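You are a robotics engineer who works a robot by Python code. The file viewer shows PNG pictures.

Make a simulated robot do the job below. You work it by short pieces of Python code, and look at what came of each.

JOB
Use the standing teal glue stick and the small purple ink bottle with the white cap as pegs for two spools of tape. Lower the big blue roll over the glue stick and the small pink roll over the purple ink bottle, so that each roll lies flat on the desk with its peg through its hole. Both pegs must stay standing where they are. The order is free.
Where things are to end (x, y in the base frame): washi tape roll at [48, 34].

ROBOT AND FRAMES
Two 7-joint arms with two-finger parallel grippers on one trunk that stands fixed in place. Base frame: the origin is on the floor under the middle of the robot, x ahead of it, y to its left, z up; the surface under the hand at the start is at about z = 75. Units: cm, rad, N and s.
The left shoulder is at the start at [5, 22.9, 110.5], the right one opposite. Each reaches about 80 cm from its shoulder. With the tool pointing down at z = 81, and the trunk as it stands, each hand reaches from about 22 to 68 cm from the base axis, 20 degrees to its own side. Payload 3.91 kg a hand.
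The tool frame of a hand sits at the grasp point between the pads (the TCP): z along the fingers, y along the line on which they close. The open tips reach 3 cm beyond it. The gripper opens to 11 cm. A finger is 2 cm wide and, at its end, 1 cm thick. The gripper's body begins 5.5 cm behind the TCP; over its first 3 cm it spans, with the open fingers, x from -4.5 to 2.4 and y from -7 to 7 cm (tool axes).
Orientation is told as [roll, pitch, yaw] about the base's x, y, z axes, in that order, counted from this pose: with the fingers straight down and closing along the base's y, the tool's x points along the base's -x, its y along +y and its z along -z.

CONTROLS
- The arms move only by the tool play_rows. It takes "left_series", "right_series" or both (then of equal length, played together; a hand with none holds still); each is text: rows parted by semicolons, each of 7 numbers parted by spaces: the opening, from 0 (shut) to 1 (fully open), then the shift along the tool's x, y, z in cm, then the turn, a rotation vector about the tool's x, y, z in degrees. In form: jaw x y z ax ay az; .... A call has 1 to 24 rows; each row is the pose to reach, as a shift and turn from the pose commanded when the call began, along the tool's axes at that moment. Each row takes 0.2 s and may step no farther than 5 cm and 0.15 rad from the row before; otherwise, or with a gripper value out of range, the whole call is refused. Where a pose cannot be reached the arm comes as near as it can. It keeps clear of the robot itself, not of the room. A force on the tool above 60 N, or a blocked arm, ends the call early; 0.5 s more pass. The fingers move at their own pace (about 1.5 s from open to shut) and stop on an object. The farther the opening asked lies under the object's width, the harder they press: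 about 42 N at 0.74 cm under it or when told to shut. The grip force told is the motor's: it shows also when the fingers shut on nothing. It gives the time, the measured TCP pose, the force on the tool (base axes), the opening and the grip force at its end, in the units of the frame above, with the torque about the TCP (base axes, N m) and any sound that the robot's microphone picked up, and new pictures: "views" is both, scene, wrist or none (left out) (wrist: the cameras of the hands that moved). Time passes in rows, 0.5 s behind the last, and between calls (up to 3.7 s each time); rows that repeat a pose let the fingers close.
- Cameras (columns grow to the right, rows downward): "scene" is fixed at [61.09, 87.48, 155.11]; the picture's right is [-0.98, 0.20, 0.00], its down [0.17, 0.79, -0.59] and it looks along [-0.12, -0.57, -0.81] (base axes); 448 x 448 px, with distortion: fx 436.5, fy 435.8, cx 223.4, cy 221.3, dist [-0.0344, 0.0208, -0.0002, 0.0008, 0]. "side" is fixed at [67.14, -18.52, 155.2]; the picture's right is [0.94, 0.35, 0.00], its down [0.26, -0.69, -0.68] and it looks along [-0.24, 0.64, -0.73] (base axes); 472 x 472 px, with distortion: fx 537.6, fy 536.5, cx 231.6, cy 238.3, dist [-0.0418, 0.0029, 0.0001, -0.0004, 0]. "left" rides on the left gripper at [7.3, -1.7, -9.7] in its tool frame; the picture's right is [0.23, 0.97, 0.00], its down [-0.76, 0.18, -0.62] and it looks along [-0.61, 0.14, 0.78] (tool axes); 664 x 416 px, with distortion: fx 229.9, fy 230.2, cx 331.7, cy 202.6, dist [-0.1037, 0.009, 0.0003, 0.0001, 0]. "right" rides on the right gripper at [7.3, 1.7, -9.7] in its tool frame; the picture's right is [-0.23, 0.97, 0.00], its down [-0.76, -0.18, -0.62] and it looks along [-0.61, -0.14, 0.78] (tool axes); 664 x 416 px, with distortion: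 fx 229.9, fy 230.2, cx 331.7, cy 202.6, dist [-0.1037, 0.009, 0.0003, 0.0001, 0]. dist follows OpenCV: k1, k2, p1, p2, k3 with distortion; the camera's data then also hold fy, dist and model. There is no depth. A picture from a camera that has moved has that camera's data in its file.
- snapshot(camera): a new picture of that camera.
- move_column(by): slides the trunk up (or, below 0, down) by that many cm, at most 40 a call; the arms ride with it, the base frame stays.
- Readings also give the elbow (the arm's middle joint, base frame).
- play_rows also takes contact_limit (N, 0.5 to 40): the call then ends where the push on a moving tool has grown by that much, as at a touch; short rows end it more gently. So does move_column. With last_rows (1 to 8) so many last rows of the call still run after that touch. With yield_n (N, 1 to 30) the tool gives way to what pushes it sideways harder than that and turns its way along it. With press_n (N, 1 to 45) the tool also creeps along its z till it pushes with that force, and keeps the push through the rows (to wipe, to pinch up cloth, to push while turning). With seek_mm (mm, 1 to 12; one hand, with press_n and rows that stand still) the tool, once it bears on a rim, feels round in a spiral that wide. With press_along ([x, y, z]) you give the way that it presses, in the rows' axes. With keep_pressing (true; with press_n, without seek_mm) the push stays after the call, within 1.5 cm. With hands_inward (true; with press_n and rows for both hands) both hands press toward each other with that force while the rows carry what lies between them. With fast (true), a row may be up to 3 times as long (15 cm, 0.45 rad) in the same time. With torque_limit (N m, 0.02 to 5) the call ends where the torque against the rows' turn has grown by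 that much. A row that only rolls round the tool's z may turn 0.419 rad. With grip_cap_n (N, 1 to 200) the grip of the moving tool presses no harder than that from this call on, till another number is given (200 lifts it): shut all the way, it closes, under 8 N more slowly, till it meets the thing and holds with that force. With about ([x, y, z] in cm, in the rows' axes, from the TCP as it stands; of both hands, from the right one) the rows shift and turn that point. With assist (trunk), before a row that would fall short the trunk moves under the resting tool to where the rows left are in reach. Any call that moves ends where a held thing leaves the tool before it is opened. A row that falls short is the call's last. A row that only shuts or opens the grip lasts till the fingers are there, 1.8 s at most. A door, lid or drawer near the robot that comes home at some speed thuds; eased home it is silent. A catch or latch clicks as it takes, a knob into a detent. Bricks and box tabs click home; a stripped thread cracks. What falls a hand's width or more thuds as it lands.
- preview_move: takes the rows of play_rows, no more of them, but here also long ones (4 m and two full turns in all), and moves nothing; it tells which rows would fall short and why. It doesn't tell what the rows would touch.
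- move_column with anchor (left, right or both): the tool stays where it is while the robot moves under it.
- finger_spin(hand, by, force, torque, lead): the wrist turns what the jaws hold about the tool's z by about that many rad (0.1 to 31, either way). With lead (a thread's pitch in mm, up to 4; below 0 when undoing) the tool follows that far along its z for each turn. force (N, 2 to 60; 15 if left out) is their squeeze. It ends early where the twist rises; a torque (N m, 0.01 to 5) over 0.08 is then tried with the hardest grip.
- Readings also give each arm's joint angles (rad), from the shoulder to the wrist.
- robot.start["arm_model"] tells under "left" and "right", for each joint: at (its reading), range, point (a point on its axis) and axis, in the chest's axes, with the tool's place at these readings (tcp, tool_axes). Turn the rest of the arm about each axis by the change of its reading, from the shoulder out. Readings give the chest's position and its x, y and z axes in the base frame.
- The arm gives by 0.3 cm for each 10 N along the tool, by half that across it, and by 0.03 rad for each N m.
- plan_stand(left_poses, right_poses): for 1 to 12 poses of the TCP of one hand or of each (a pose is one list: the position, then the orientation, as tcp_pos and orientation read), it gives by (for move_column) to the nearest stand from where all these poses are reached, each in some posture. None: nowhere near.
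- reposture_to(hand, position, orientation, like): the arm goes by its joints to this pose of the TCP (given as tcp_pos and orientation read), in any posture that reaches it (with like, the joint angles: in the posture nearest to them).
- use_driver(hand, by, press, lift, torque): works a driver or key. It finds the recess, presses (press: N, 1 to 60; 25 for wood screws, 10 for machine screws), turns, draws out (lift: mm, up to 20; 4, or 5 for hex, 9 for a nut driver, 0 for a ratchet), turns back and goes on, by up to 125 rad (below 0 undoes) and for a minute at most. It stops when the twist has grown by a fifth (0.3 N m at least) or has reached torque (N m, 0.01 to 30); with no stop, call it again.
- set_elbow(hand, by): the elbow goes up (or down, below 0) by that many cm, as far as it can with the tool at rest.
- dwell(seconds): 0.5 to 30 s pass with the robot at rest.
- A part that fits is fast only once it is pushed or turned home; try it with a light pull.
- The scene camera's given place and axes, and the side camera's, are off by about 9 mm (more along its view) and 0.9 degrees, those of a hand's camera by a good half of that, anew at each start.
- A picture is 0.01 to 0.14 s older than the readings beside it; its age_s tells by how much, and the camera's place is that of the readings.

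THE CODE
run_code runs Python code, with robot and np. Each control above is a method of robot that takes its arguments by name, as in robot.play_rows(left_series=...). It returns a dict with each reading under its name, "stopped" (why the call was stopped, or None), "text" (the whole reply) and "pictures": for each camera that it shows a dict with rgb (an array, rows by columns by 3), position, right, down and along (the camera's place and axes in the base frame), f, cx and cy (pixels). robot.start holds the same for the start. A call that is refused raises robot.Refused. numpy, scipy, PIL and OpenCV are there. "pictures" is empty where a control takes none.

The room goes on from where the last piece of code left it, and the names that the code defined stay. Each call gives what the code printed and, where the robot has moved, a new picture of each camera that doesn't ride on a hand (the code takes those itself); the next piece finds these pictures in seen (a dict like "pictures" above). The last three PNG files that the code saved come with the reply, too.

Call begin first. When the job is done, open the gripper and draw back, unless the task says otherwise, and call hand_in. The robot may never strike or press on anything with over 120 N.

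Request:
begin()

```text
The code runs in /workdir/runs/start0.
clock: 0.0
left_tcp_pos: [27.34, 41.37, 100.68]
left_orientation: [0.001, 0.0, 0.001]
left_contact_force: [0.3, -0.2, -0.9]
left_torque: [-0.04, 0.01, 0.0]
left_grip_width: 10.99
left_grasp_force: 0.0
left_joint angles: [0.473, 2.169, -0.461, 2.236, 2.046, -1.321, 0.328]
left_elbow: [-1.15, 48.84, 126.42]
right_tcp_pos: [47.67, 0.29, 103.54]
right_orientation: [-0.001, 0.0, -0.002]
right_contact_force: [0.2, 0.1, -0.6]
right_torque: [-0.02, 0.01, -0.03]
right_grip_width: 11.02
right_grasp_force: 0.0
right_joint angles: [1.77, 0.176, -1.463, 1.349, -1.408, 1.752, -1.944]
right_elbow: [35.01, -26.44, 116.8]
trunk travel left (down, up): [-32.5, 17.8]
chest position: [0.02, -0.0, 110.45]
chest axes: [[1.0, 0.0, 0.0], [0.0, 1.0, 0.0], [0.0, 0.0, 1.0]]
at 0 s; pictures: scene, side
```

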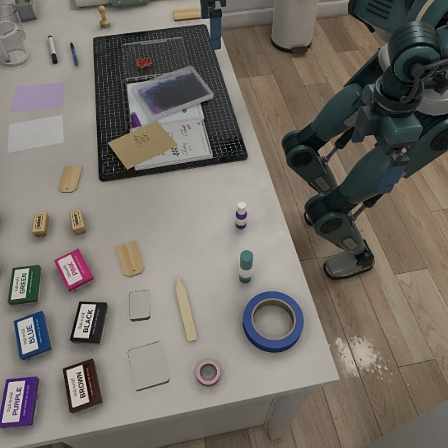

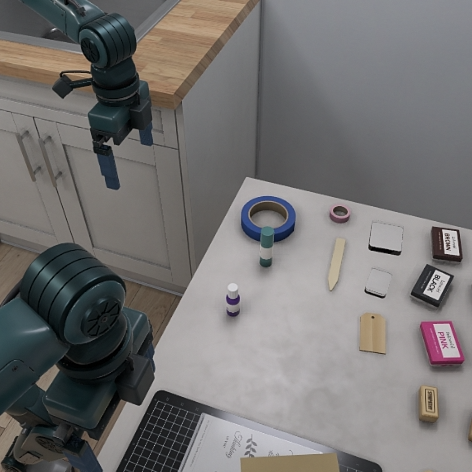

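```python
from PIL import Image
import cv2, time
print(robot.start.keys())
for k,v in robot.start['pictures'].items():
    print(k,{a:b for a,b in v.items() if a!='rgb'})
print(robot.start['arm_model'])
def save(p,name,box=None,s=1):
    im=Image.fromarray(p['rgb'])
    if box: im=im.crop(box)
    im=im.resize((int(im.width*s),int(im.height*s)),Image.BICUBIC); im.save(name)
P0=robot.start['pictures']
save(P0['scene'],'a.png',(170,180,340,410),4)
save(P0['side'],'b.png',(200,170,400,340),5)
r=robot.snapshot(camera='left')
print(r.keys()); print({a:b for a,b in r['pictures']['left'].items() if a!='rgb'})
save(r['pictures']['left'],'c.png',None,1.5)
```

```text
dict_keys(['stopped', 'text', 'clock', 'left_tcp_pos', 'left_orientation', 'left_contact_force', 'left_torque', 'left_grip_width', 'left_grasp_force', 'left_joint angles', 'left_elbow', 'right_tcp_pos', 'right_orientation', 'right_contact_force', 'right_torque', 'right_grip_width', 'right_grasp_force', 'right_joint angles', 'right_elbow', 'trunk travel left (down, up)', 'chest position', 'chest axes', 'pictures', 'arm_model'])
scene {'position': array([ 61.09,  87.48, 155.11]), 'right': array([-0.979 ,  0.2037,  0.    ]), 'down': array([ 0.1651,  0.7934, -0.5859]), 'along': array([-0.1194, -0.5736, -0.8104]), 'f': 436.5, 'cx': 223.4, 'cy': 221.3, 'fy': 435.8, 'dist': array([-0.0344,  0.0208, -0.0002,  0.0008,  0.    ]), 'model': 'radial', 'age_s': 0.097}
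right {'position': array([ 40.49,   1.9 , 113.11]), 'right': array([0.226 , 0.9741, 0.0012]), 'down': array([ 0.7617, -0.1775,  0.6231]), 'along': array([ 0.6072, -0.1399, -0.7822]), 'f': 229.9, 'cx': 331.7, 'cy': 202.6, 'fy': 230.2, 'dist': array([-1.037e-01,  9.000e-03,  3.000e-04,  1.000e-04,  0.000e+00]), 'model': 'radial', 'age_s': 0.085}
left {'position': array([ 20.08,  39.57, 110.33]), 'right': array([-2.263e-01,  9.740e-01, -2.000e-04]), 'down': array([0.7614, 0.177 , 0.6235]), 'along': array([ 0.6074,  0.141 , -0.7818]), 'f': 229.9, 'cx': 331.7, 'cy': 202.6, 'fy': 230.2, 'dist': array([-1.037e-01,  9.000e-03,  3.000e-04,  1.000e-04,  0.000e+00]), 'model': 'radial', 'age_s': 0.094}
side {'position': array([ 67.14, -18.52, 155.2 ]), 'right': array([0.937 , 0.3494, 0.    ]), 'down': array([ 0.2564, -0.6876, -0.6794]), 'along': array([-0.2373,  0.6366, -0.7338]), 'f': 537.6, 'cx': 231.6, 'cy': 238.3, 'fy': 536.5, 'dist': array([-0.0418,  0.0029,  0.0001, -0.0004,  0.    ]), 'model': 'radial', 'age_s': 0.092}
{'left': {'at': [0.47333, 2.16927, -0.46164, 2.23594, 2.04553, -1.32209, 0.32812], 'range': [[-1.15192, 2.96706], [-0.40143, 2.56563], [-2.56563, 2.56563], [0.03491, 2.51327], [-2.86234, 2.86234], [-2.00713, 2.00713], [-3.00197, 3.00197]], 'point': [[5.0, 16.46, 0.0], [5.0, 22.9, 0.0], [2.61, 30.58, 4.66], [-1.03, 49.01, 15.71], [8.56, 47.62, 14.23], [27.28, 41.25, 9.21], [27.28, 41.26, 3.71]], 'axis': [[0.0, -1.0, 0.0], [0.8901, 0.0, 0.4558], [0.2568, -0.8262, -0.5015], [-0.0593, 0.5044, -0.8614], [-0.9175, 0.3124, 0.2461], [-0.3226, -0.9465, -0.0014], [-0.0005, -0.0013, 1.0]], 'slides': [False, False, False, False, False, False, False], 'tcp': [27.29, 41.28, -9.79], 'tool_axes': [[-1.0, 0.0004, -0.0005], [0.0004, 1.0, 0.0013], [0.0005, 0.0013, -1.0]]}, 'right':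 {'at': [1.77029, 0.1768, -1.46259, 1.34844, -1.40831, 1.75161, -1.94395], 'range': [[-1.15192, 2.96706], [-0.40143, 2.56563], [-2.56563, 2.56563], [0.03491, 2.51327], [-2.86234, 2.86234], [-2.00713, 2.00713], [-3.00197, 3.00197]], 'point': [[5.0, -16.46, 0.0], [5.0, -22.9, 0.0], [13.97, -24.54, 1.81], [35.21, -26.39, 6.33], [40.47, -18.38, 8.37], [47.8, 0.3, 12.05], [47.8, 0.31, 6.55]], 'axis': [[0.0, -1.0, 0.0], [0.1981, 0.0, -0.9802], [0.9649, -0.1759, 0.195], [-0.2156, -0.1063, 0.9707], [0.359, 0.9158, 0.18], [-0.931, 0.365, -0.0001], [0.0002, 0.0002, -1.0]], 'slides': [False, False, False, False, False, False, False], 'tcp': [47.8, 0.31, -6.95], 'tool_axes': [[-1.0, 0.0004, -0.0002], [0.0004, 1.0, 0.0002], [0.0002, 0.0002, -1.0]]}}
dict_keys(['stopped', 'text', 'taken', 'pictures'])
{'position': array([ 20.08,  39.57, 110.33]), 'right': array([-2.263e-01,  9.740e-01, -2.000e-04]), 'down': array([0.7614, 0.177 , 0.6235]), 'along': array([ 0.6074,  0.141 , -0.7818]), 'f': 229.9, 'cx': 331.7, 'cy': 202.6, 'fy': 230.2, 'dist': array([-1.037e-01,  9.000e-03,  3.000e-04,  1.000e-04,  0.000e+00]), 'model': 'radial', 'age_s': 0.094}
at 0 s; pictures: a.png, b.png, c.png
```

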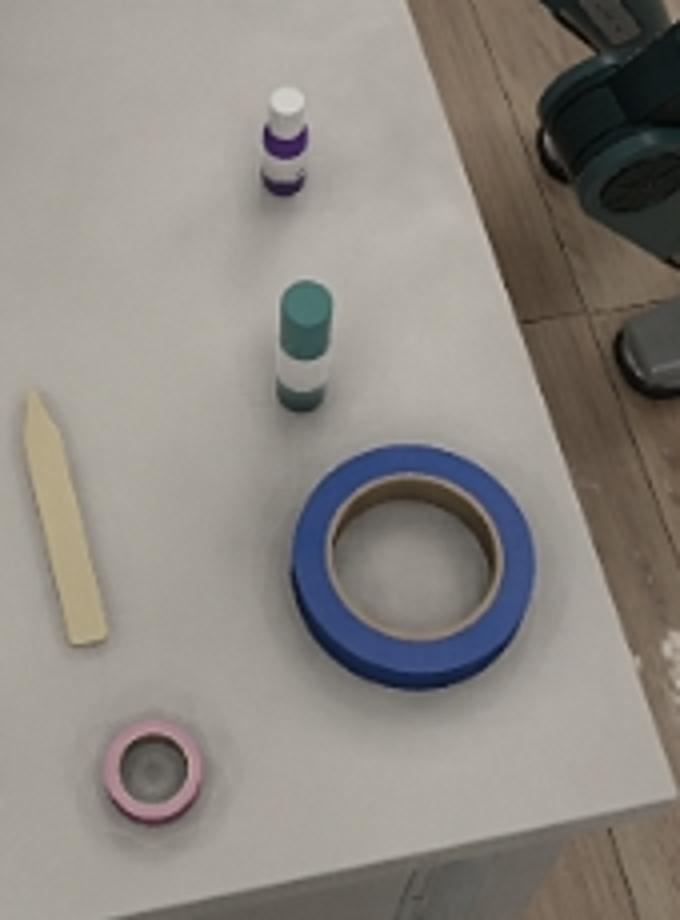

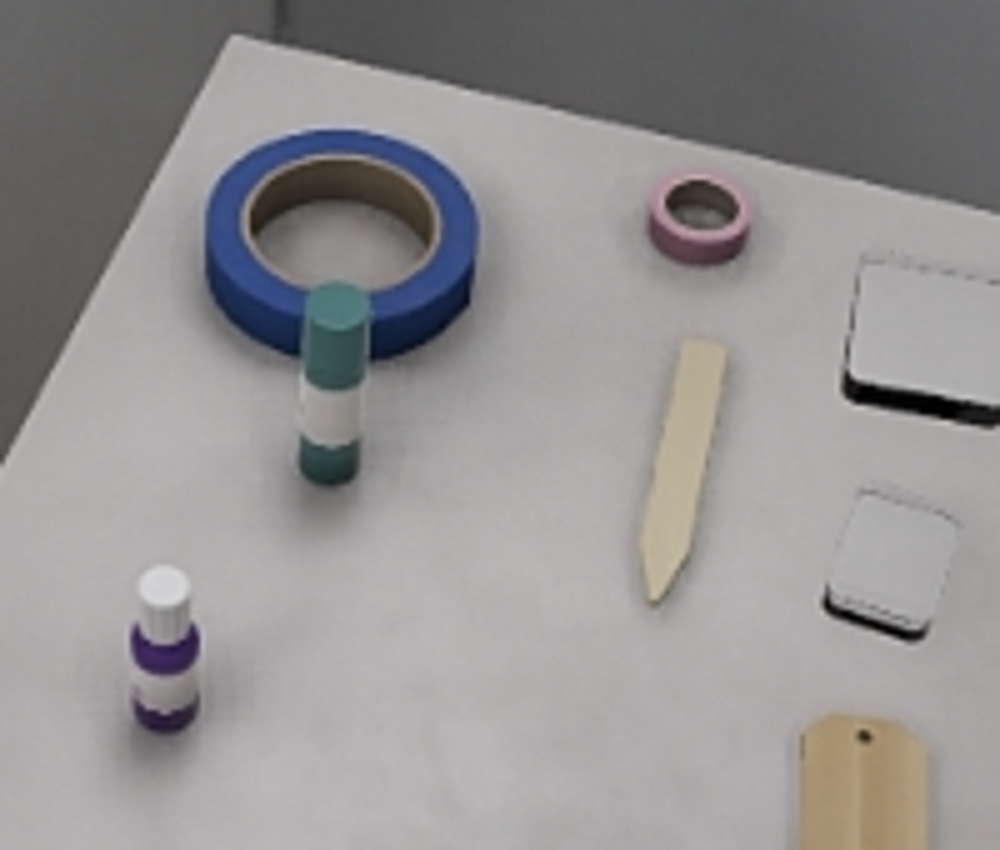

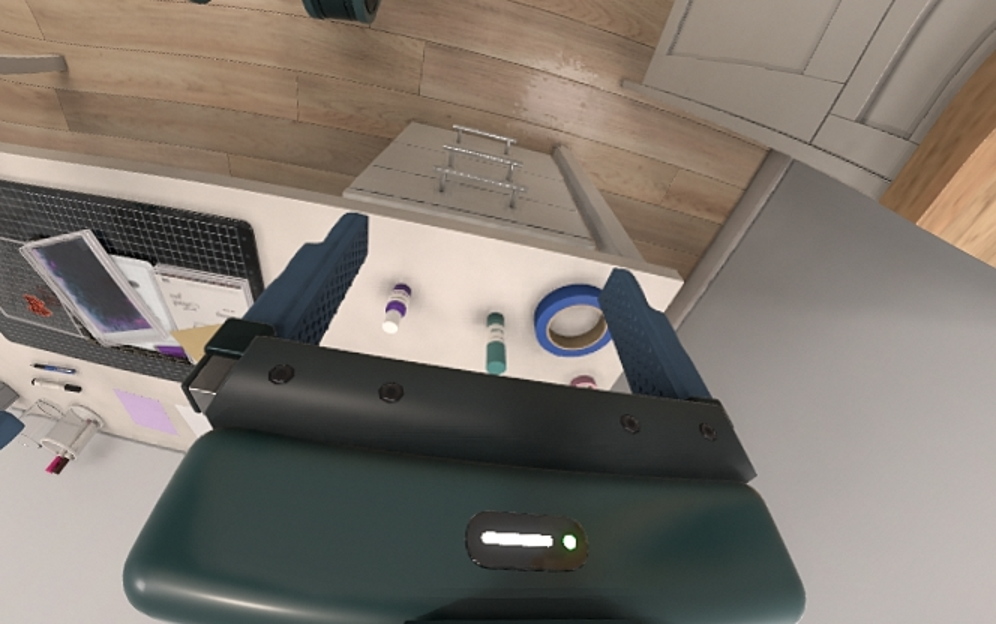

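```python
from scipy.spatial.transform import Rotation as Rot
def K(p): return np.array([[p['f'],0,p['cx']],[0,p.get('fy',p['f']),p['cy']],[0,0,1.]])
def Rc(p): return np.array([p['right'],p['down'],p['along']])
def ray(p,u,v):
    x=cv2.undistortPointsIter(np.array([[[u,v]]],float),K(p),np.array(p['dist']),None,None,(3,100,1e-9))[0,0]
    d=Rc(p).T@np.array([x[0],x[1],1]); return np.array(p['position'],float),d/np.linalg.norm(d)
def onz(p,u,v,z):
    o,d=ray(p,u,v); return o+d*(z-o[2])/d[2]
def proj(p,X):
    X=np.atleast_2d(X).astype(float); c=(X-p['position'])@Rc(p).T
    return cv2.projectPoints(c,np.zeros(3),np.zeros(3),K(p),np.array(p['dist']))[0][:,0]
def tri(obs):
    A=np.zeros((3,3));b=np.zeros(3);rs=[ray(*o) for o in obs]
    for o,d in rs:
        M=np.eye(3)-np.outer(d,d);A+=M;b+=M@o
    X=np.linalg.solve(A,b)
    return X,[round(np.linalg.norm(np.cross(X-o,d)),2) for o,d in rs]
np.set_printoptions(precision=2,suppress=True)
sc=lambda u,v:(P0['scene'],170+(u+.5)/4-.5,180+(v+.5)/4-.5)
si=lambda u,v:(P0['side'],200+(u+.5)/5-.5,170+(v+.5)/5-.5)
le=lambda u,v:(r['pictures']['left'],(u+.5)/1.5-.5,(v+.5)/1.5-.5)
print('bottle top',tri([sc(287,103),si(164,585)]),tri([sc(287,103),si(164,585),le(390,326)]))
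print('glue top',tri([sc(307,303),si(338,305)]),tri([sc(307,303),si(338,305),le(496,367)]))
print('blue top',tri([sc(415,558),si(342,223)]),tri([sc(415,558),si(342,223),le(575,325)]))
print('pink top',tri([sc(153,768),si(702,204)]))
print('corner',tri([sc(677,797),si(234,35)]),tri([sc(677,797),si(234,35),le(683,280)]))
print('folder tip',tri([sc(32,390),si(653,603)]))
for nm,a,b,z in [('blue out',sc(294,560),sc(535,556),77.5),('blue in',sc(332,560),sc(498,556),77.5),('pink out',sc(104,768),sc(202,768),76.5),('pink in',sc(120,768),sc(188,768),76.5),('bottle',sc(263,145),sc(308,145),79),('glue',sc(282,303),sc(332,303),84)]:
    print(nm,np.linalg.norm(onz(*a,z)-onz(*b,z)))
```

```text
bottle top (array([46.95, 33.61, 83.32]), [np.float64(0.92), np.float64(0.92)]) (array([46.89, 33.72, 83.17]), [np.float64(0.92), np.float64(0.94), np.float64(0.19)])
glue top (array([48.96, 46.57, 84.95]), [np.float64(0.8), np.float64(0.8)]) (array([48.91, 46.35, 84.76]), [np.float64(0.79), np.float64(0.87), np.float64(0.34)])
blue top (array([46.03, 57.25, 78.24]), [np.float64(0.8), np.float64(0.8)]) (array([46.15, 56.64, 78.08]), [np.float64(1.06), np.float64(0.86), np.float64(0.93)])
pink top (array([59.67, 64.09, 77.55]), [np.float64(0.65), np.float64(0.65)])
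corner (array([37.1 , 69.66, 75.71]), [np.float64(0.77), np.float64(0.77)]) (array([37.5 , 68.95, 75.62]), [np.float64(1.36), np.float64(0.61), np.float64(1.29)])
folder tip (array([62.34, 43.79, 76.6 ]), [np.float64(0.84), np.float64(0.84)])
blue out 11.412777175132964
blue in 7.866043029858387
pink out 4.37258561156798
pink in 3.0339934796168
bottle 2.4423832013802595
glue 2.378881964576187
at 0 s; pictures: none, as the robot has not moved
```

```python
from scipy.optimize import least_squares
R0=np.diag([-1.,1,-1])
def o2R(o): return Rot.from_euler('xyz',o).as_matrix()@R0
def R2o(R): return Rot.from_matrix(R@R0).as_euler('xyz')
AM=robot.start['arm_model']['left']
def fk(q,chest=np.array([0.02,0,110.45])):
    R=np.eye(3);t=np.zeros(3);pts=[]
    for i in range(7):
        a=np.array(AM['axis'][i]);a=a/np.linalg.norm(a);p=np.array(AM['point'][i])
        pts.append(R@p+t+chest)
        Ri=Rot.from_rotvec(a*(q[i]-AM['at'][i])).as_matrix()
        t=t+R@(p-Ri@p);R=R@Ri
    return R@np.array(AM['tcp'])+t+chest,R@np.array(AM['tool_axes']).T,np.array(pts)
lo,hi=np.array(AM['range']).T
def ik(p,R,q0,chest=np.array([0.02,0,110.45])):
    def f(q):
        P,Rr,_=fk(q,chest);return np.r_[P-p,20*Rot.from_matrix(Rr@R.T).as_rotvec(),0.03*(q-q0)]
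    s=least_squares(f,np.clip(q0,lo+.051,hi-.051),bounds=(lo+.05,hi-.05));return s.x,np.linalg.norm(s.fun[:6])
def Rt(h,t):
    # camera-on-top pose, heading h, tilt t (deg)
    h,t=np.radians([h,t]);f=np.array([np.cos(h),np.sin(h),0]);up=np.array([0,0,1.])
    z=np.sin(t)*f-np.cos(t)*up;x=np.cos(t)*f+np.sin(t)*up
    return np.c_[x,np.cross(z,x),z]
qA=np.array([0.8,1.2,-0.6,1.2,1.5,-1.0,-2.7]);qB=np.array([0.8,1.2,-0.6,1.2,-1.5,1.0,0.3])
for nm,p,h,t in [('pink',[59,63,78.5],40,38),('pink',[59,63,78.5],50,38),('pinkup',[59,63,90],45,38),('bottle',[46.5,33,78.5],30,38),('bottle',[46.5,33,78.5],0,38),('bottleup',[46.5,33,88],20,38),('blue',[42,60,78.5],40,38),('glue',[45,49,78.5],40,38)]:
    for q0 in (qA,qB):
        q,e=ik(np.array(p,float),Rt(h,t),q0);print(nm,h,q,round(e,2),fk(q)[2][3])
    print(robot.plan_stand(left_poses=[list(map(float,p))+list(map(float,R2o(Rt(h,t))))])['text'])
```

```text
pink 40 [ 0.92  0.91 -0.88  0.76  0.83 -0.82 -2.52] 0.0 [21.97 46.41 99.27]
pink 40 [ 0.93  0.91 -0.9   0.76 -2.3   0.82  0.63] 0.0 [21.98 46.47 99.42]
by: -10.0
pink 50 [ 0.97  0.86 -0.92  0.72  0.71 -0.9  -2.29] 0.0 [23.28 45.44 99.35]
pink 50 [ 0.98  0.87 -0.94  0.73 -2.42  0.9   0.86] 0.0 [23.28 45.51 99.5 ]
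by: -10.0
pinkup 45 [ 1.08  1.   -0.85  0.96  0.78 -1.13 -2.44] 0.0 [ 21.43  48.24 103.14]
pinkup 45 [ 1.09  1.01 -0.87  0.96 -2.36  1.12  0.71] 0.0 [ 21.41  48.3  103.28]
by: 0.0
bottle 30 [ 0.46  0.98 -0.81  2.02  0.33 -1.43 -1.76] 0.0 [14.51 47.77 94.43]
bottle 30 [ 0.45  0.97 -0.8   2.02 -2.81  1.43  1.37] 0.0 [14.37 47.64 94.16]
by: 0.0
bottle 0 [ 0.35  1.16 -0.74  2.02  0.57 -0.97 -2.25] 0.0 [11.08 50.83 98.28]
bottle 0 [ 0.32  1.15 -0.7   2.02 -2.58  0.98  0.87] 0.0 [10.86 50.67 97.81]
by: 0.0
bottleup 20 [ 0.63  1.13 -0.76  2.17  0.62 -1.46 -1.94] 0.0 [14.65 50.4  99.69]
bottleup 20 [ 0.62  1.13 -0.74  2.17 -2.53  1.46  1.2 ] 0.0 [14.61 50.34 99.49]
by: 0.0
blue 40 [ 0.4   1.54 -0.93  1.66  0.73 -0.72 -1.81] 0.0 [  7.1   53.84 108.62]
blue 40 [ 0.4   1.54 -0.93  1.66 -2.42  0.72  1.33] 0.0 [  7.1   53.84 108.62]
by: 0.0
glue 40 [ 0.35  1.32 -0.74  1.85  0.54 -1.1  -1.72] 0.0 [  9.57  52.56 102.43]
glue 40 [ 0.34  1.31 -0.72  1.85 -2.6   1.1   1.42] 0.0 [  9.49  52.53 102.26]
by: 0.0
at 0 s; pictures: scene, side
```

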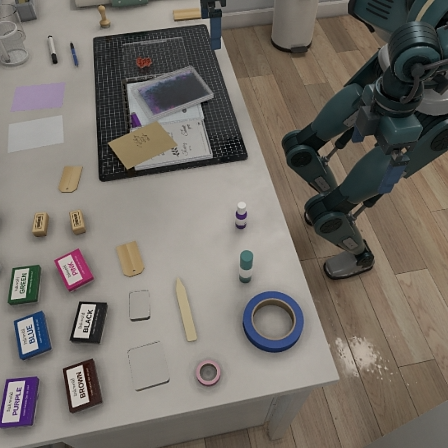

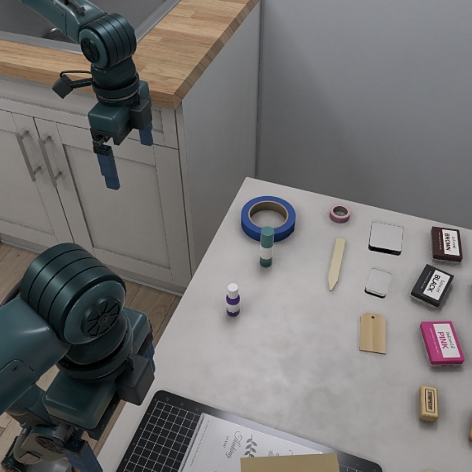

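```python
S={'r':robot.start,'jaw':1.0}
def cur():
    r=S['r'];return np.array(r['left_tcp_pos'],float),o2R(r['left_orientation'])
def mkrows(p,R,jaw,step=3.0,astep=0.1,hold=0,n=None):
    p0,Rc0=cur()
    if p is None:p=p0
    if R is None:R=Rc0
    d=Rc0.T@(np.array(p,float)-p0);w=Rot.from_matrix(Rc0.T@R).as_rotvec()
    if n is None:n=int(max(1,np.ceil(np.linalg.norm(d)/step),np.ceil(np.linalg.norm(w)/astep)))
    rows=[[jaw,*(d*k/n),*(np.degrees(w)*k/n)] for k in range(1,n+1)]
    rows+=[rows[-1]]*hold
    return '; '.join(' '.join('%.4f'%x for x in rw) for rw in rows)
def show(r):
    print('t',r['clock'],'stop',r['stopped'],'p',r['left_tcp_pos'],'o',r['left_orientation'],'F',r['left_contact_force'],'T',r['left_torque'],'w',r['left_grip_width'],'g',r['left_grasp_force'],'q',r['left_joint angles'],'chest',r['chest position'])
def go(p=None,R=None,jaw=None,step=3.0,astep=0.1,hold=0,n=None,**kw):
    if jaw is None:jaw=S['jaw']
    r=robot.play_rows(left_series=mkrows(p,R,jaw,step,astep,hold,n),**kw);S['r']=r;S['jaw']=jaw;show(r);return r
def prev(p,R,**kw): print(robot.preview_move(left_series=mkrows(p,R,S['jaw'],**kw))['text'])
V=[]
def snap(name=None,s=1.5):
    p=robot.snapshot(camera='left')['pictures']['left'];p['tcp'],p['R']=cur();V.append(p)
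    if name:save(p,name,None,s)
    return p
snap()
prev([46,44,99],o2R([0,0,0]))
r=go([46,44,99],o2R([0,0,0]));print(r['text']);snap('a.png')
prev([46,44,99],o2R([0,0,-1.2]))
```

```text
every row is in reach
t 1.9 stop None p [46.18, 43.9, 99.02] o [0.0, 0.002, -0.001] F [0.5, -0.6, 1.1] T [-0.05, 0.0, 0.0] w 10.99 g 0.0 q [-0.583, 2.222, 0.33, 1.531, 2.142, -1.285, 0.171] chest [0.01, 0.01, 110.44]
clock: 1.9
left_tcp_pos: [46.18, 43.9, 99.02]
left_orientation: [0.0, 0.002, -0.001]
left_contact_force: [0.5, -0.6, 1.1]
left_torque: [-0.05, 0.0, 0.0]
left_grip_width: 10.99
left_grasp_force: 0.0
left_joint angles: [-0.583, 2.222, 0.33, 1.531, 2.142, -1.285, 0.171]
left_elbow: [17.48, 47.17, 125.39]
right_tcp_pos: [47.66, 0.29, 103.55]
right_orientation: [-0.001, 0.0, -0.002]
right_contact_force: [0.3, 0.1, 0.0]
right_torque: [0.05, -0.02, 0.0]
right_grip_width: 11.02
right_grasp_force: 0.0
right_joint angles: [1.77, 0.176, -1.463, 1.349, -1.408, 1.752, -1.944]
right_elbow: [35.01, -26.44, 116.8]
left joints allow a turn about the tool's z of: [3.142, -2.967]
trunk travel left (down, up): [-32.5, 17.8]
chest position: [0.01, 0.01, 110.44]
chest axes: [[1.0, 0.0, 0.0002], [0.0, 1.0, -0.0001], [-0.0002, 0.0001, 1.0]]
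every row is in reach
at 2 s; pictures: scene, side, a.png
```

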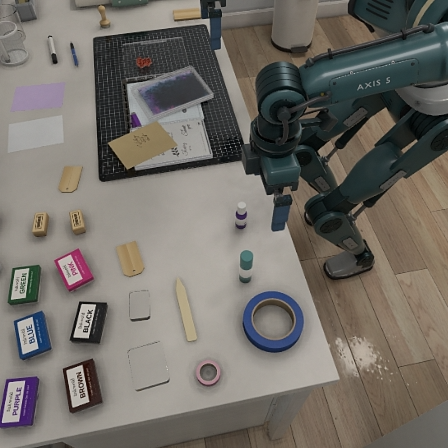

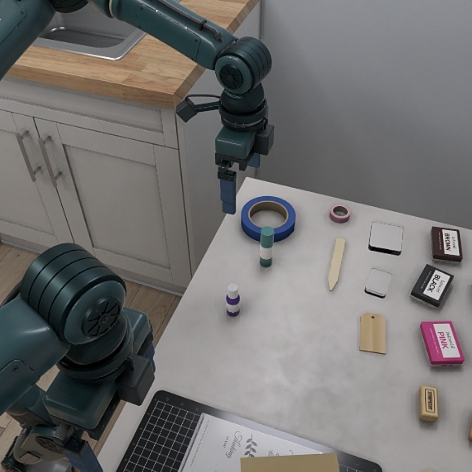

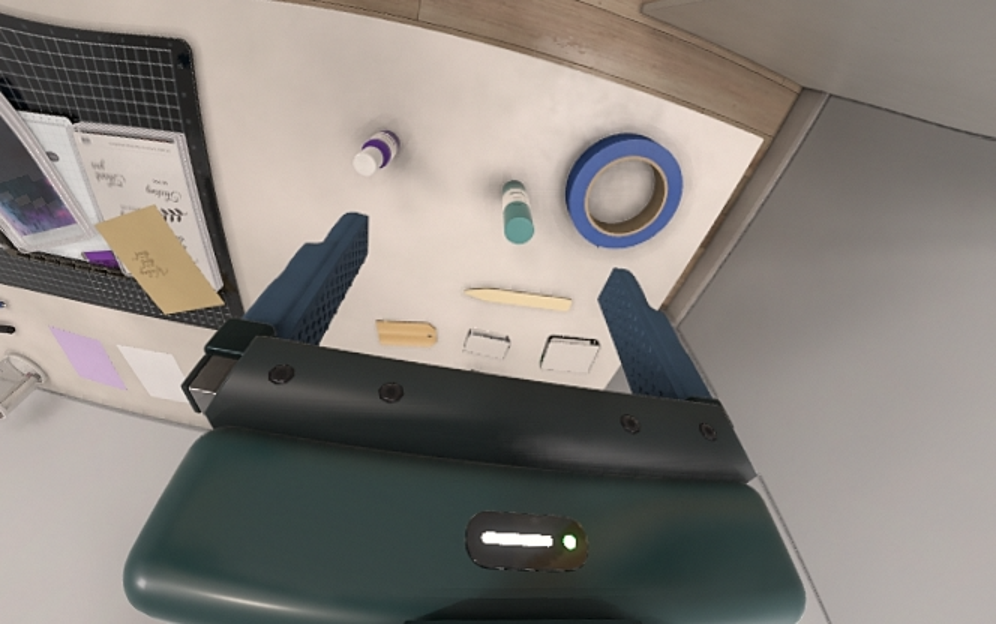

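```python
go([46,44,96],o2R([0,0,-1.2]));snap('a.png')
go([46,44,96],o2R([0,0,-2.45]));snap('b.png')
prev([46,44,96],Rt(40,38))
```

```text
t 4.8 stop None p [45.82, 43.91, 95.92] o [-0.002, -0.001, -1.201] F [0.0, 1.0, -0.7] T [0.01, 0.01, -0.03] w 10.99 g 0.0 q [-0.698, 2.108, 0.476, 1.56, 1.993, -1.304, -0.963] chest [0.02, -0.0, 110.44]
t 7.7 stop None p [45.96, 44.04, 96.03] o [0.002, 0.0, -2.449] F [-0.3, 0.1, -0.3] T [0.02, 0.02, -0.01] w 10.99 g 0.0 q [-0.764, 2.058, 0.6, 1.552, 1.929, -1.363, -2.192] chest [0.02, -0.0, 110.44]
every row is in reach
at 8 s; pictures: scene, side, a.png, b.png
```

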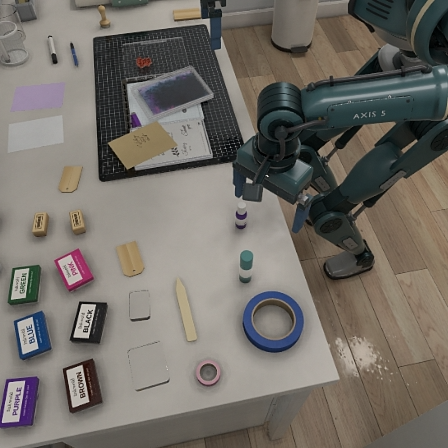

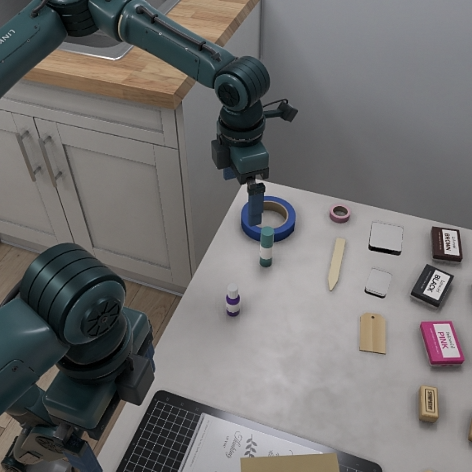

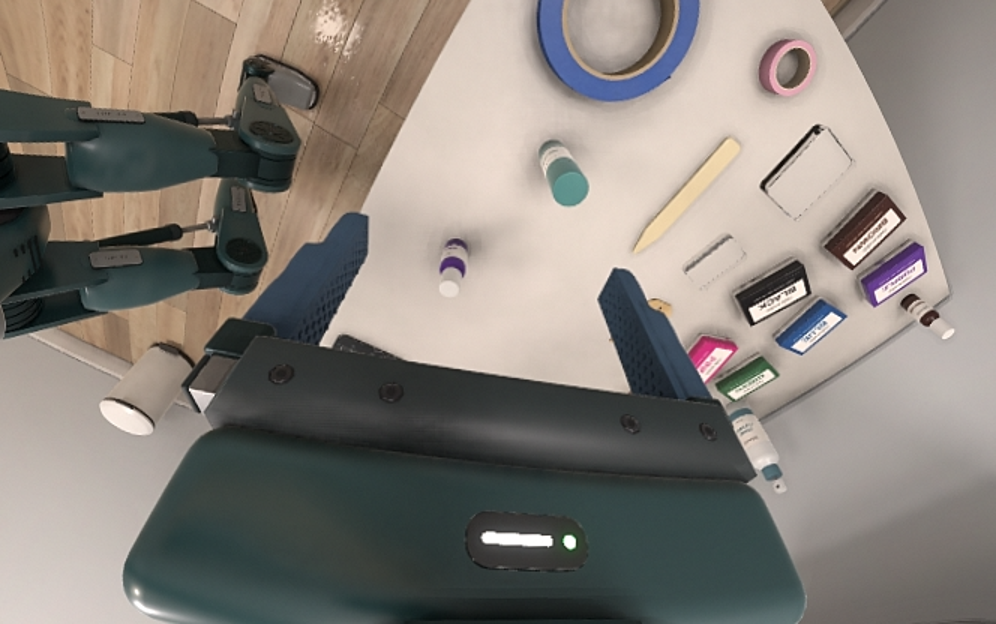

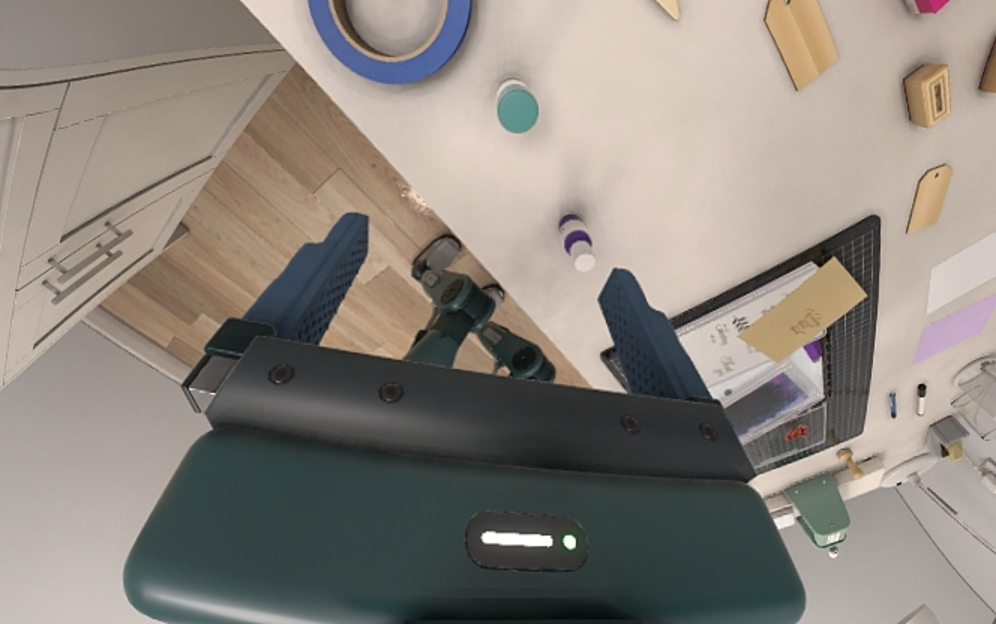

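```python
go([46,44,94],Rt(40,38));snap('a.png')
go([46,54,93],Rt(40,38));snap('b.png')
go([44,32,91],Rt(25,38));snap('c.png')
```

```text
t 9.5 stop None p [45.93, 43.97, 94.08] o [-0.008, 0.671, -2.447] F [0.2, 0.5, -1.2] T [0.01, 0.0, 0.03] w 10.99 g 0.0 q [-0.613, 1.925, 0.401, 2.063, 1.002, -1.164, -1.531] chest [0.03, -0.01, 110.45]
t 10.8 stop None p [45.98, 54.03, 93.1] o [0.004, 0.659, -2.443] F [-0.2, 0.0, -0.5] T [0.04, 0.01, 0.01] w 10.99 g 0.0 q [-0.429, 1.674, 0.279, 1.847, 1.0, -1.093, -1.932] chest [0.02, -0.01, 110.45]
t 13.0 stop None p [44.08, 32.11, 90.75] o [-0.001, 0.667, -2.7] F [-0.8, 0.3, 0.0] T [0.03, -0.01, 0.01] w 10.99 g 0.1 q [-0.801, 2.152, 0.485, 2.281, 0.866, -1.1, -1.26] chest [-0.07, 0.02, 110.27]
at 13 s; pictures: scene, side, a.png, b.png, c.png
```

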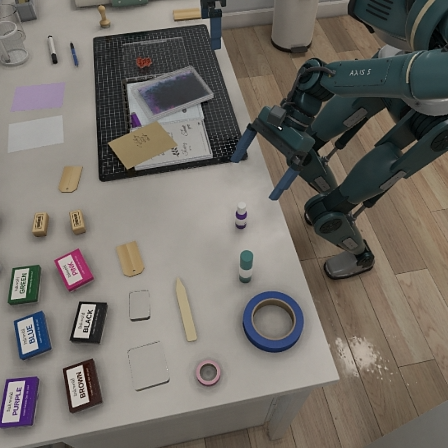

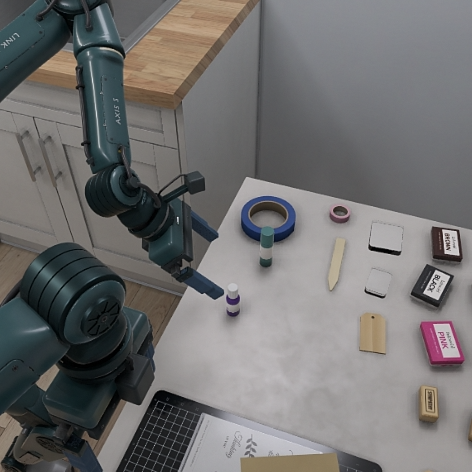

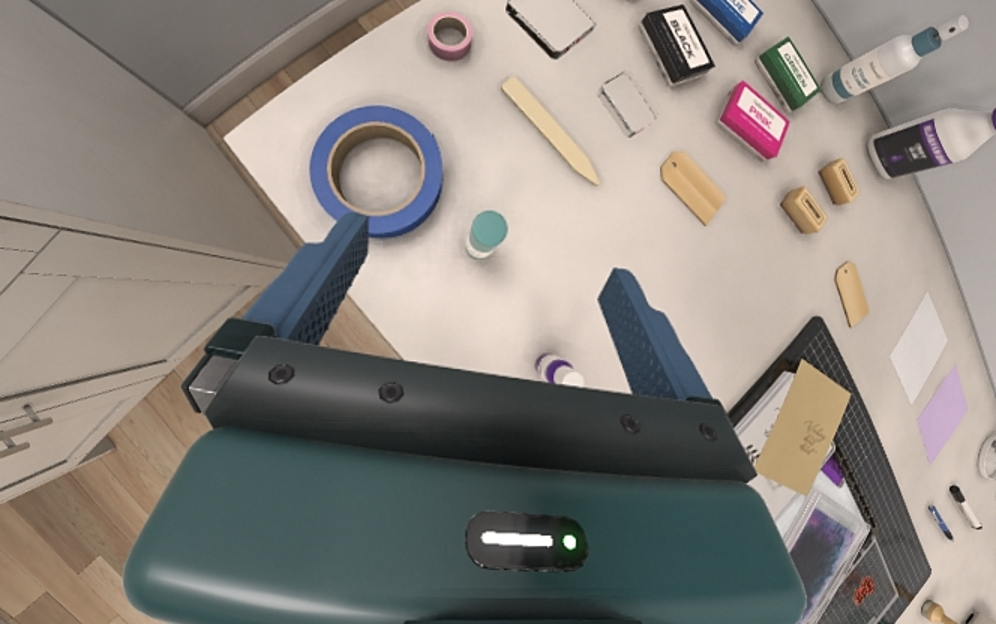

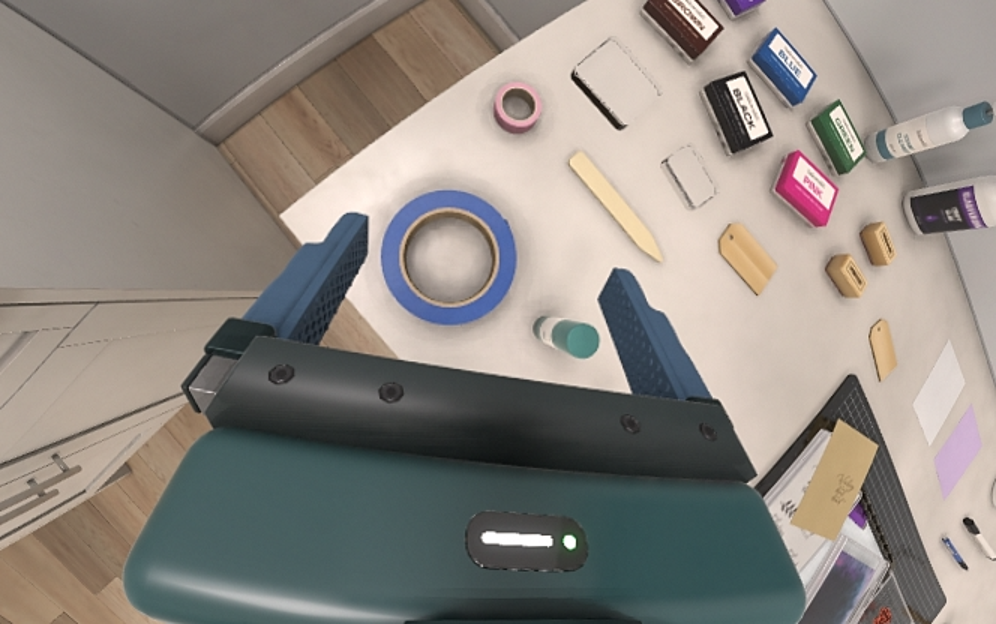

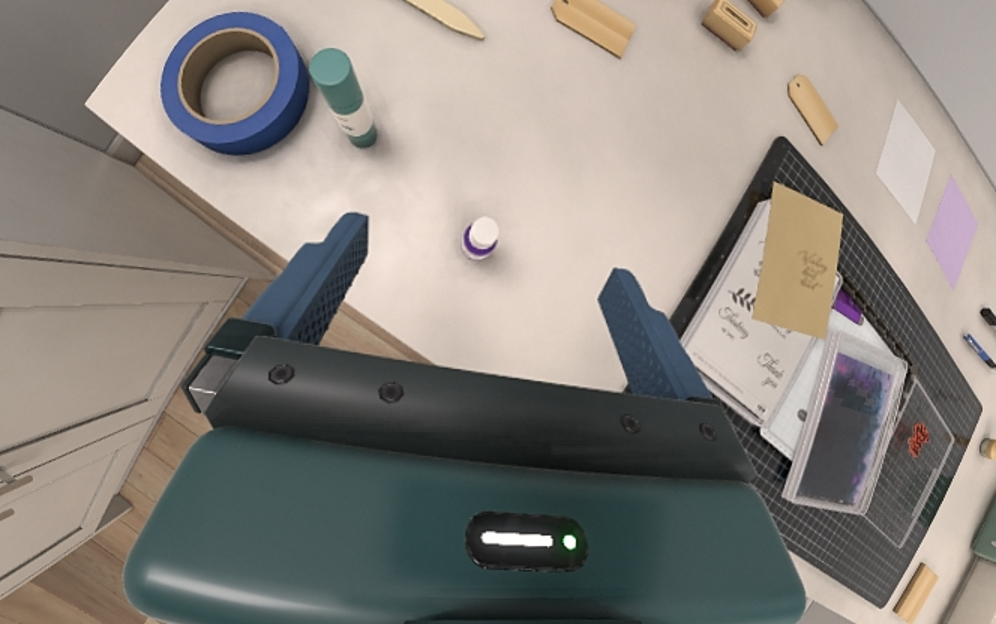

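```python
obs={0:dict(bot=(390,326),glue=(496,367),cor=(683,280)),
1:dict(bot=(365,164),glue=(518,229),tip=(464,292),cor=(764,138)),
2:dict(bot=(449,288),glue=(570,187),tip=(633,253),pink=(794,67)),
3:dict(bot=(585,261),glue=(518,111),tip=(677,19)),
4:dict(glue=(488,228),tip=(598,184),cor=(224,138),pink=(450,33)),
5:dict(glue=(583,341),tip=(662,261),cor=(280,215),pink=(518,104)),
6:dict(glue=(330,66),bot=(484,231),tip=(484,38),cor=(86,104))}
for p in V: print(p['R'].T@(p['position']-p['tcp']), (p['R'].T@Rc(p).T).T.ravel().round(3).tolist())
def corr(p,c):
    q=dict(p);Rt_=p['R'];q['position']=p['position']+Rt_@c[:3]
    D=Rt_@Rot.from_rotvec(c[3:6]).as_matrix()@Rt_.T
    for k in('right','down','along'):q[k]=D@p[k]
    return q
names=['bot','glue','tip','cor','pink']
X0=np.array([[47,33.7,83],[49,46.4,84.5],[62,44,75.5],[37,69,75],[60,64,77]])
def f(x):
    c=x[:6];X=x[6:].reshape(-1,3);res=[]
    for i,o in obs.items():
        q=corr(V[i],c)
        for k,uv in o.items(): res+=list(proj(q,X[names.index(k)])[0]-((np.array(uv)+.5)/1.5-.5))
    return np.r_[res,c[:3]/0.5*.6,c[3:]/0.01*.6]
s=least_squares(f,np.r_[np.zeros(6),X0.ravel()])
C=s.x[:6];print(C[:3],np.degrees(C[3:]));print(dict(zip(names,s.x[6:].reshape(-1,3))));print(s.fun, np.sqrt(np.mean(s.fun**2)))
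print(np.sqrt(np.diag(np.linalg.inv(s.jac.T@s.jac)))*.6)
```

```text
[ 7.26 -1.78 -9.65] [0.225, 0.974, 0.001, -0.762, 0.177, -0.623, -0.608, 0.14, 0.782]
[ 7.33 -1.74 -9.84] [0.226, 0.974, 0.0, -0.761, 0.177, -0.624, -0.608, 0.141, 0.781]
[ 7.31 -1.8  -9.9 ] [0.227, 0.974, -0.002, -0.762, 0.177, -0.623, -0.607, 0.143, 0.782]
[ 7.38 -1.73 -9.86] [0.229, 0.974, 0.001, -0.761, 0.179, -0.623, -0.607, 0.142, 0.782]
[ 7.38 -1.63 -9.64] [0.23, 0.973, 0.001, -0.76, 0.18, -0.624, -0.608, 0.143, 0.781]
[ 7.32 -1.69 -9.57] [0.226, 0.974, 0.002, -0.762, 0.178, -0.623, -0.607, 0.14, 0.782]
[ 7.3  -1.64 -9.78] [0.227, 0.974, -0.003, -0.761, 0.175, -0.624, -0.607, 0.143, 0.781]
[ 0.72  0.   -0.8 ] [-0.32  0.04 -0.75]
{'bot': array([48.11, 33.92, 82.  ]), 'glue': array([50.1 , 46.99, 83.8 ]), 'tip': array([63.57, 44.36, 75.33]), 'cor': array([38.02, 70.  , 74.58]), 'pink': array([60.82, 64.67, 76.22])}
[-0.57  0.64 -0.43  0.85  0.98  0.83 -0.15 -0.66  0.19  0.14  0.26 -0.9
 -0.79 -0.33  0.57 -0.65  0.44  0.45  0.6  -0.39 -0.95 -0.04 -0.17  0.21
 -0.31  0.18  0.28 -0.34  0.42  0.06  0.69  0.98  0.01 -0.45  0.12 -0.91
 -0.69 -0.33  0.12  0.39 -0.15  0.21 -0.08 -0.18 -0.09  0.62  0.18 -0.25
 -0.31 -0.38  0.15  0.38  0.87  0.   -0.96 -0.34  0.04 -0.78] 0.5119065009105767
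[0.08 0.06 0.07 0.   0.   0.   0.05 0.05 0.11 0.04 0.03 0.08 0.09 0.05
 0.13 0.06 0.12 0.17 0.2  0.17 0.36]
at 13 s; pictures: none, as the robot has not moved
```

```python
go([41,30,85],Rt(25,38));snap('a.png')
go([41,30,93],Rt(25,38))
go([46,52,93],Rt(40,38))
go([58,62,89],Rt(42,38));snap('b.png')
go([45,57,90],Rt(40,38));snap('c.png')
```

```text
t 14.2 stop None p [40.95, 29.92, 85.07] o [0.001, 0.666, -2.708] F [-0.1, -0.4, 0.0] T [-0.04, -0.01, 0.0] w 10.99 g 0.0 q [-1.014, 2.236, 0.466, 2.34, 0.623, -1.143, -0.984] chest [-0.02, 0.1, 110.49]
t 15.3 stop None p [41.02, 30.12, 93.07] o [0.008, 0.654, -2.705] F [-0.4, 0.3, -0.3] T [0.0, -0.02, -0.01] w 10.99 g 0.1 q [-0.682, 2.183, 0.449, 2.402, 0.935, -1.136, -1.204] chest [-0.01, 0.11, 110.48]
t 17.4 stop None p [46.02, 52.15, 93.07] o [-0.006, 0.668, -2.445] F [0.3, -0.3, -0.1] T [0.02, -0.01, -0.03] w 10.99 g 0.1 q [-0.363, 1.817, 0.115, 1.904, 1.019, -1.019, -1.772] chest [-0.02, 0.09, 110.53]
t 19.0 stop None p [58.01, 61.74, 89.04] o [0.004, 0.662, -2.409] F [0.4, -0.2, 0.0] T [0.03, 0.01, 0.01] w 10.99 g 0.1 q [-1.141, 2.19, 0.473, 1.073, 1.597, -0.593, -2.164] chest [-0.03, 0.1, 110.53]
t 20.8 stop None p [45.09, 56.86, 89.91] o [0.001, 0.663, -2.439] F [0.1, 0.3, -0.2] T [0.0, -0.02, -0.03] w 10.99 g 0.0 q [-0.241, 1.674, -0.037, 1.791, 0.956, -0.951, -1.915] chest [-0.07, 0.04, 110.94]
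at 21 s; pictures: scene, side, a.png, b.png, c.png
```

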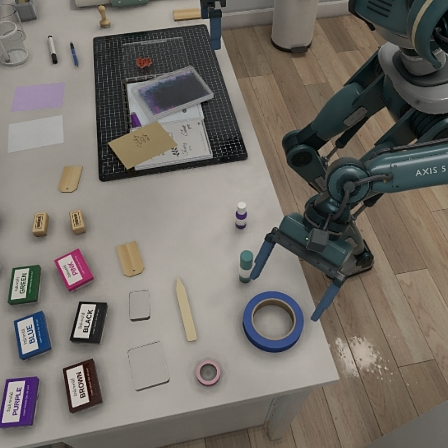

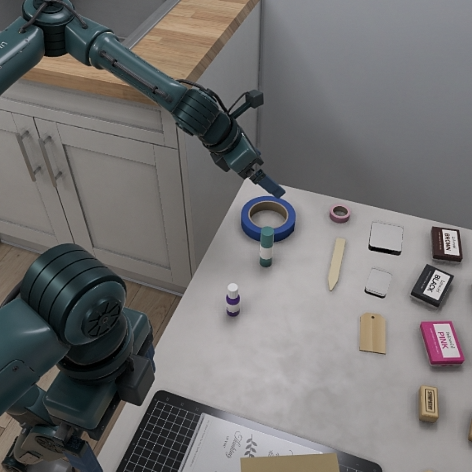

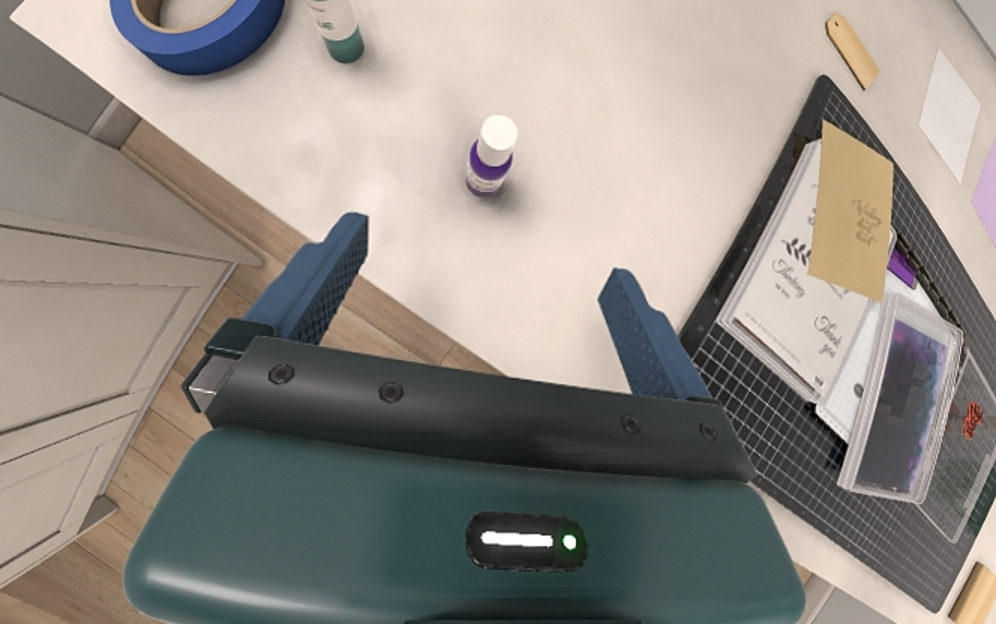

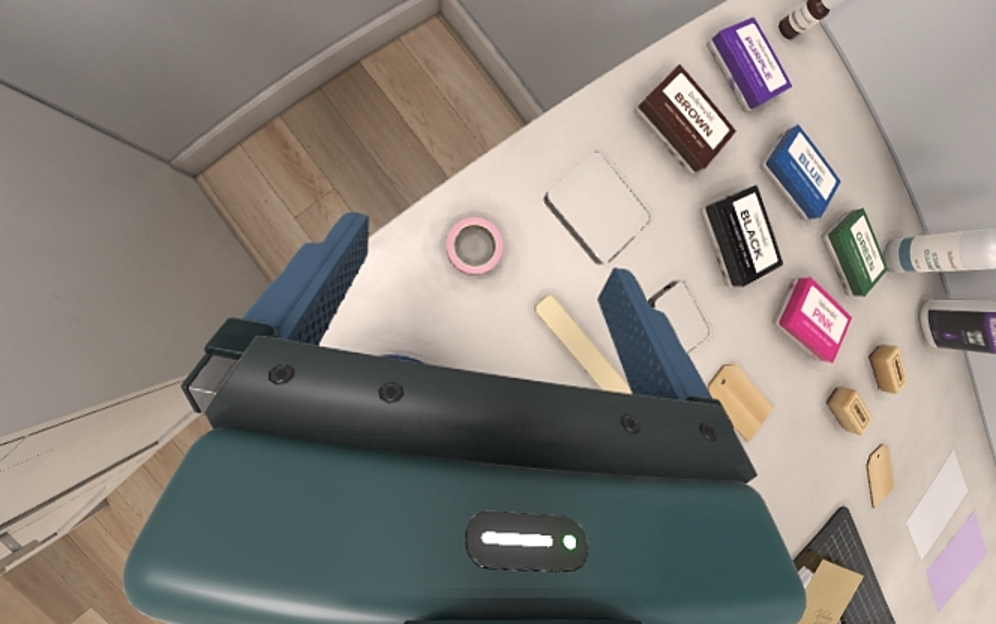

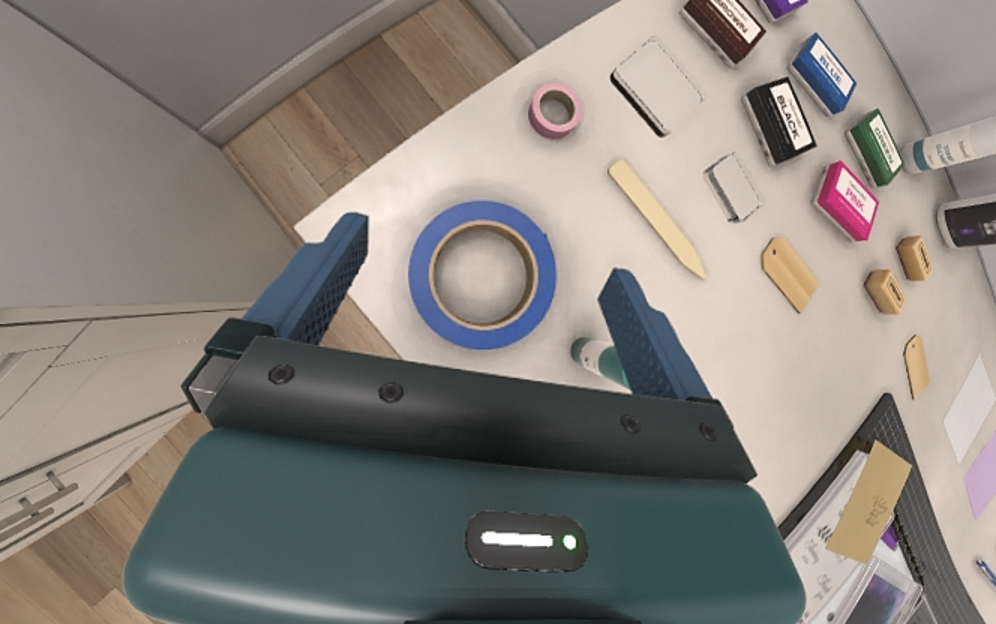

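```python
def und(p,uv):
    x=cv2.undistortPointsIter(np.array(uv,float).reshape(-1,1,2),K(p),np.array(p['dist']),None,None,(3,100,1e-9))[:,0]
    return np.c_[x,np.ones(len(x))]
def contour(p,score,thr,seed,rad,up=4):
    im=cv2.resize(score(p['rgb'].astype(np.float32)),None,fx=up,fy=up,interpolation=cv2.INTER_CUBIC)
    m=np.zeros(im.shape,np.uint8);cv2.circle(m,tuple(int((a+.5)*up) for a in seed),int(rad*up),1,-1)
    m=((im>thr)&(m>0)).astype(np.uint8)
    cs,h=cv2.findContours(m,cv2.RETR_LIST,cv2.CHAIN_APPROX_NONE)
    cs=sorted(cs,key=lambda c:-cv2.contourArea(c))
    return [(c[:,0]+.5)/up-.5 for c in cs[:2]]
blue=lambda a:(a[...,2]-a[...,0])
pinks=lambda a:(a[...,0]+a[...,2]-2*a[...,1])
CB={};CP={};tiles=[]
for i in [1,2,3,4,5,6,7,8,9]:
    q=corr(V[i],C)
    if i in(1,5,6,9):
        u=proj(q,[47.2,57.5,77])[0];cs=contour(V[i],blue,20,u,58);CB[i]=cs
        im=cv2.resize(V[i]['rgb'],None,fx=4,fy=4,interpolation=cv2.INTER_CUBIC)
        for c in cs:
            for a in c[::6]:cv2.circle(im,tuple(int((x+.5)*4) for x in a),1,(255,0,0),-1)
        tiles.append(np.array(Image.fromarray(im).crop((u[0]*4-240,u[1]*4-240,u[0]*4+240,u[1]*4+240)).resize((360,360))))
t2=[]
for i in [2,4,5,8,9]:
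    q=corr(V[i],C);u=proj(q,[60.8,64.7,76])[0];cs=contour(V[i],pinks,22,u,26);CP[i]=cs
    im=cv2.resize(V[i]['rgb'],None,fx=8,fy=8,interpolation=cv2.INTER_CUBIC)
    for c in cs:
        for a in c[::6]:cv2.circle(im,tuple(int((x+.5)*8) for x in a),1,(0,255,0),-1)
    t2.append(np.array(Image.fromarray(im).crop((u[0]*8-200,u[1]*8-200,u[0]*8+200,u[1]*8+200)).resize((288,288))))
Image.fromarray(np.vstack([np.hstack(tiles),np.hstack(t2)])).save('a.png')
```

```text
at 21 s; pictures: a.png
```

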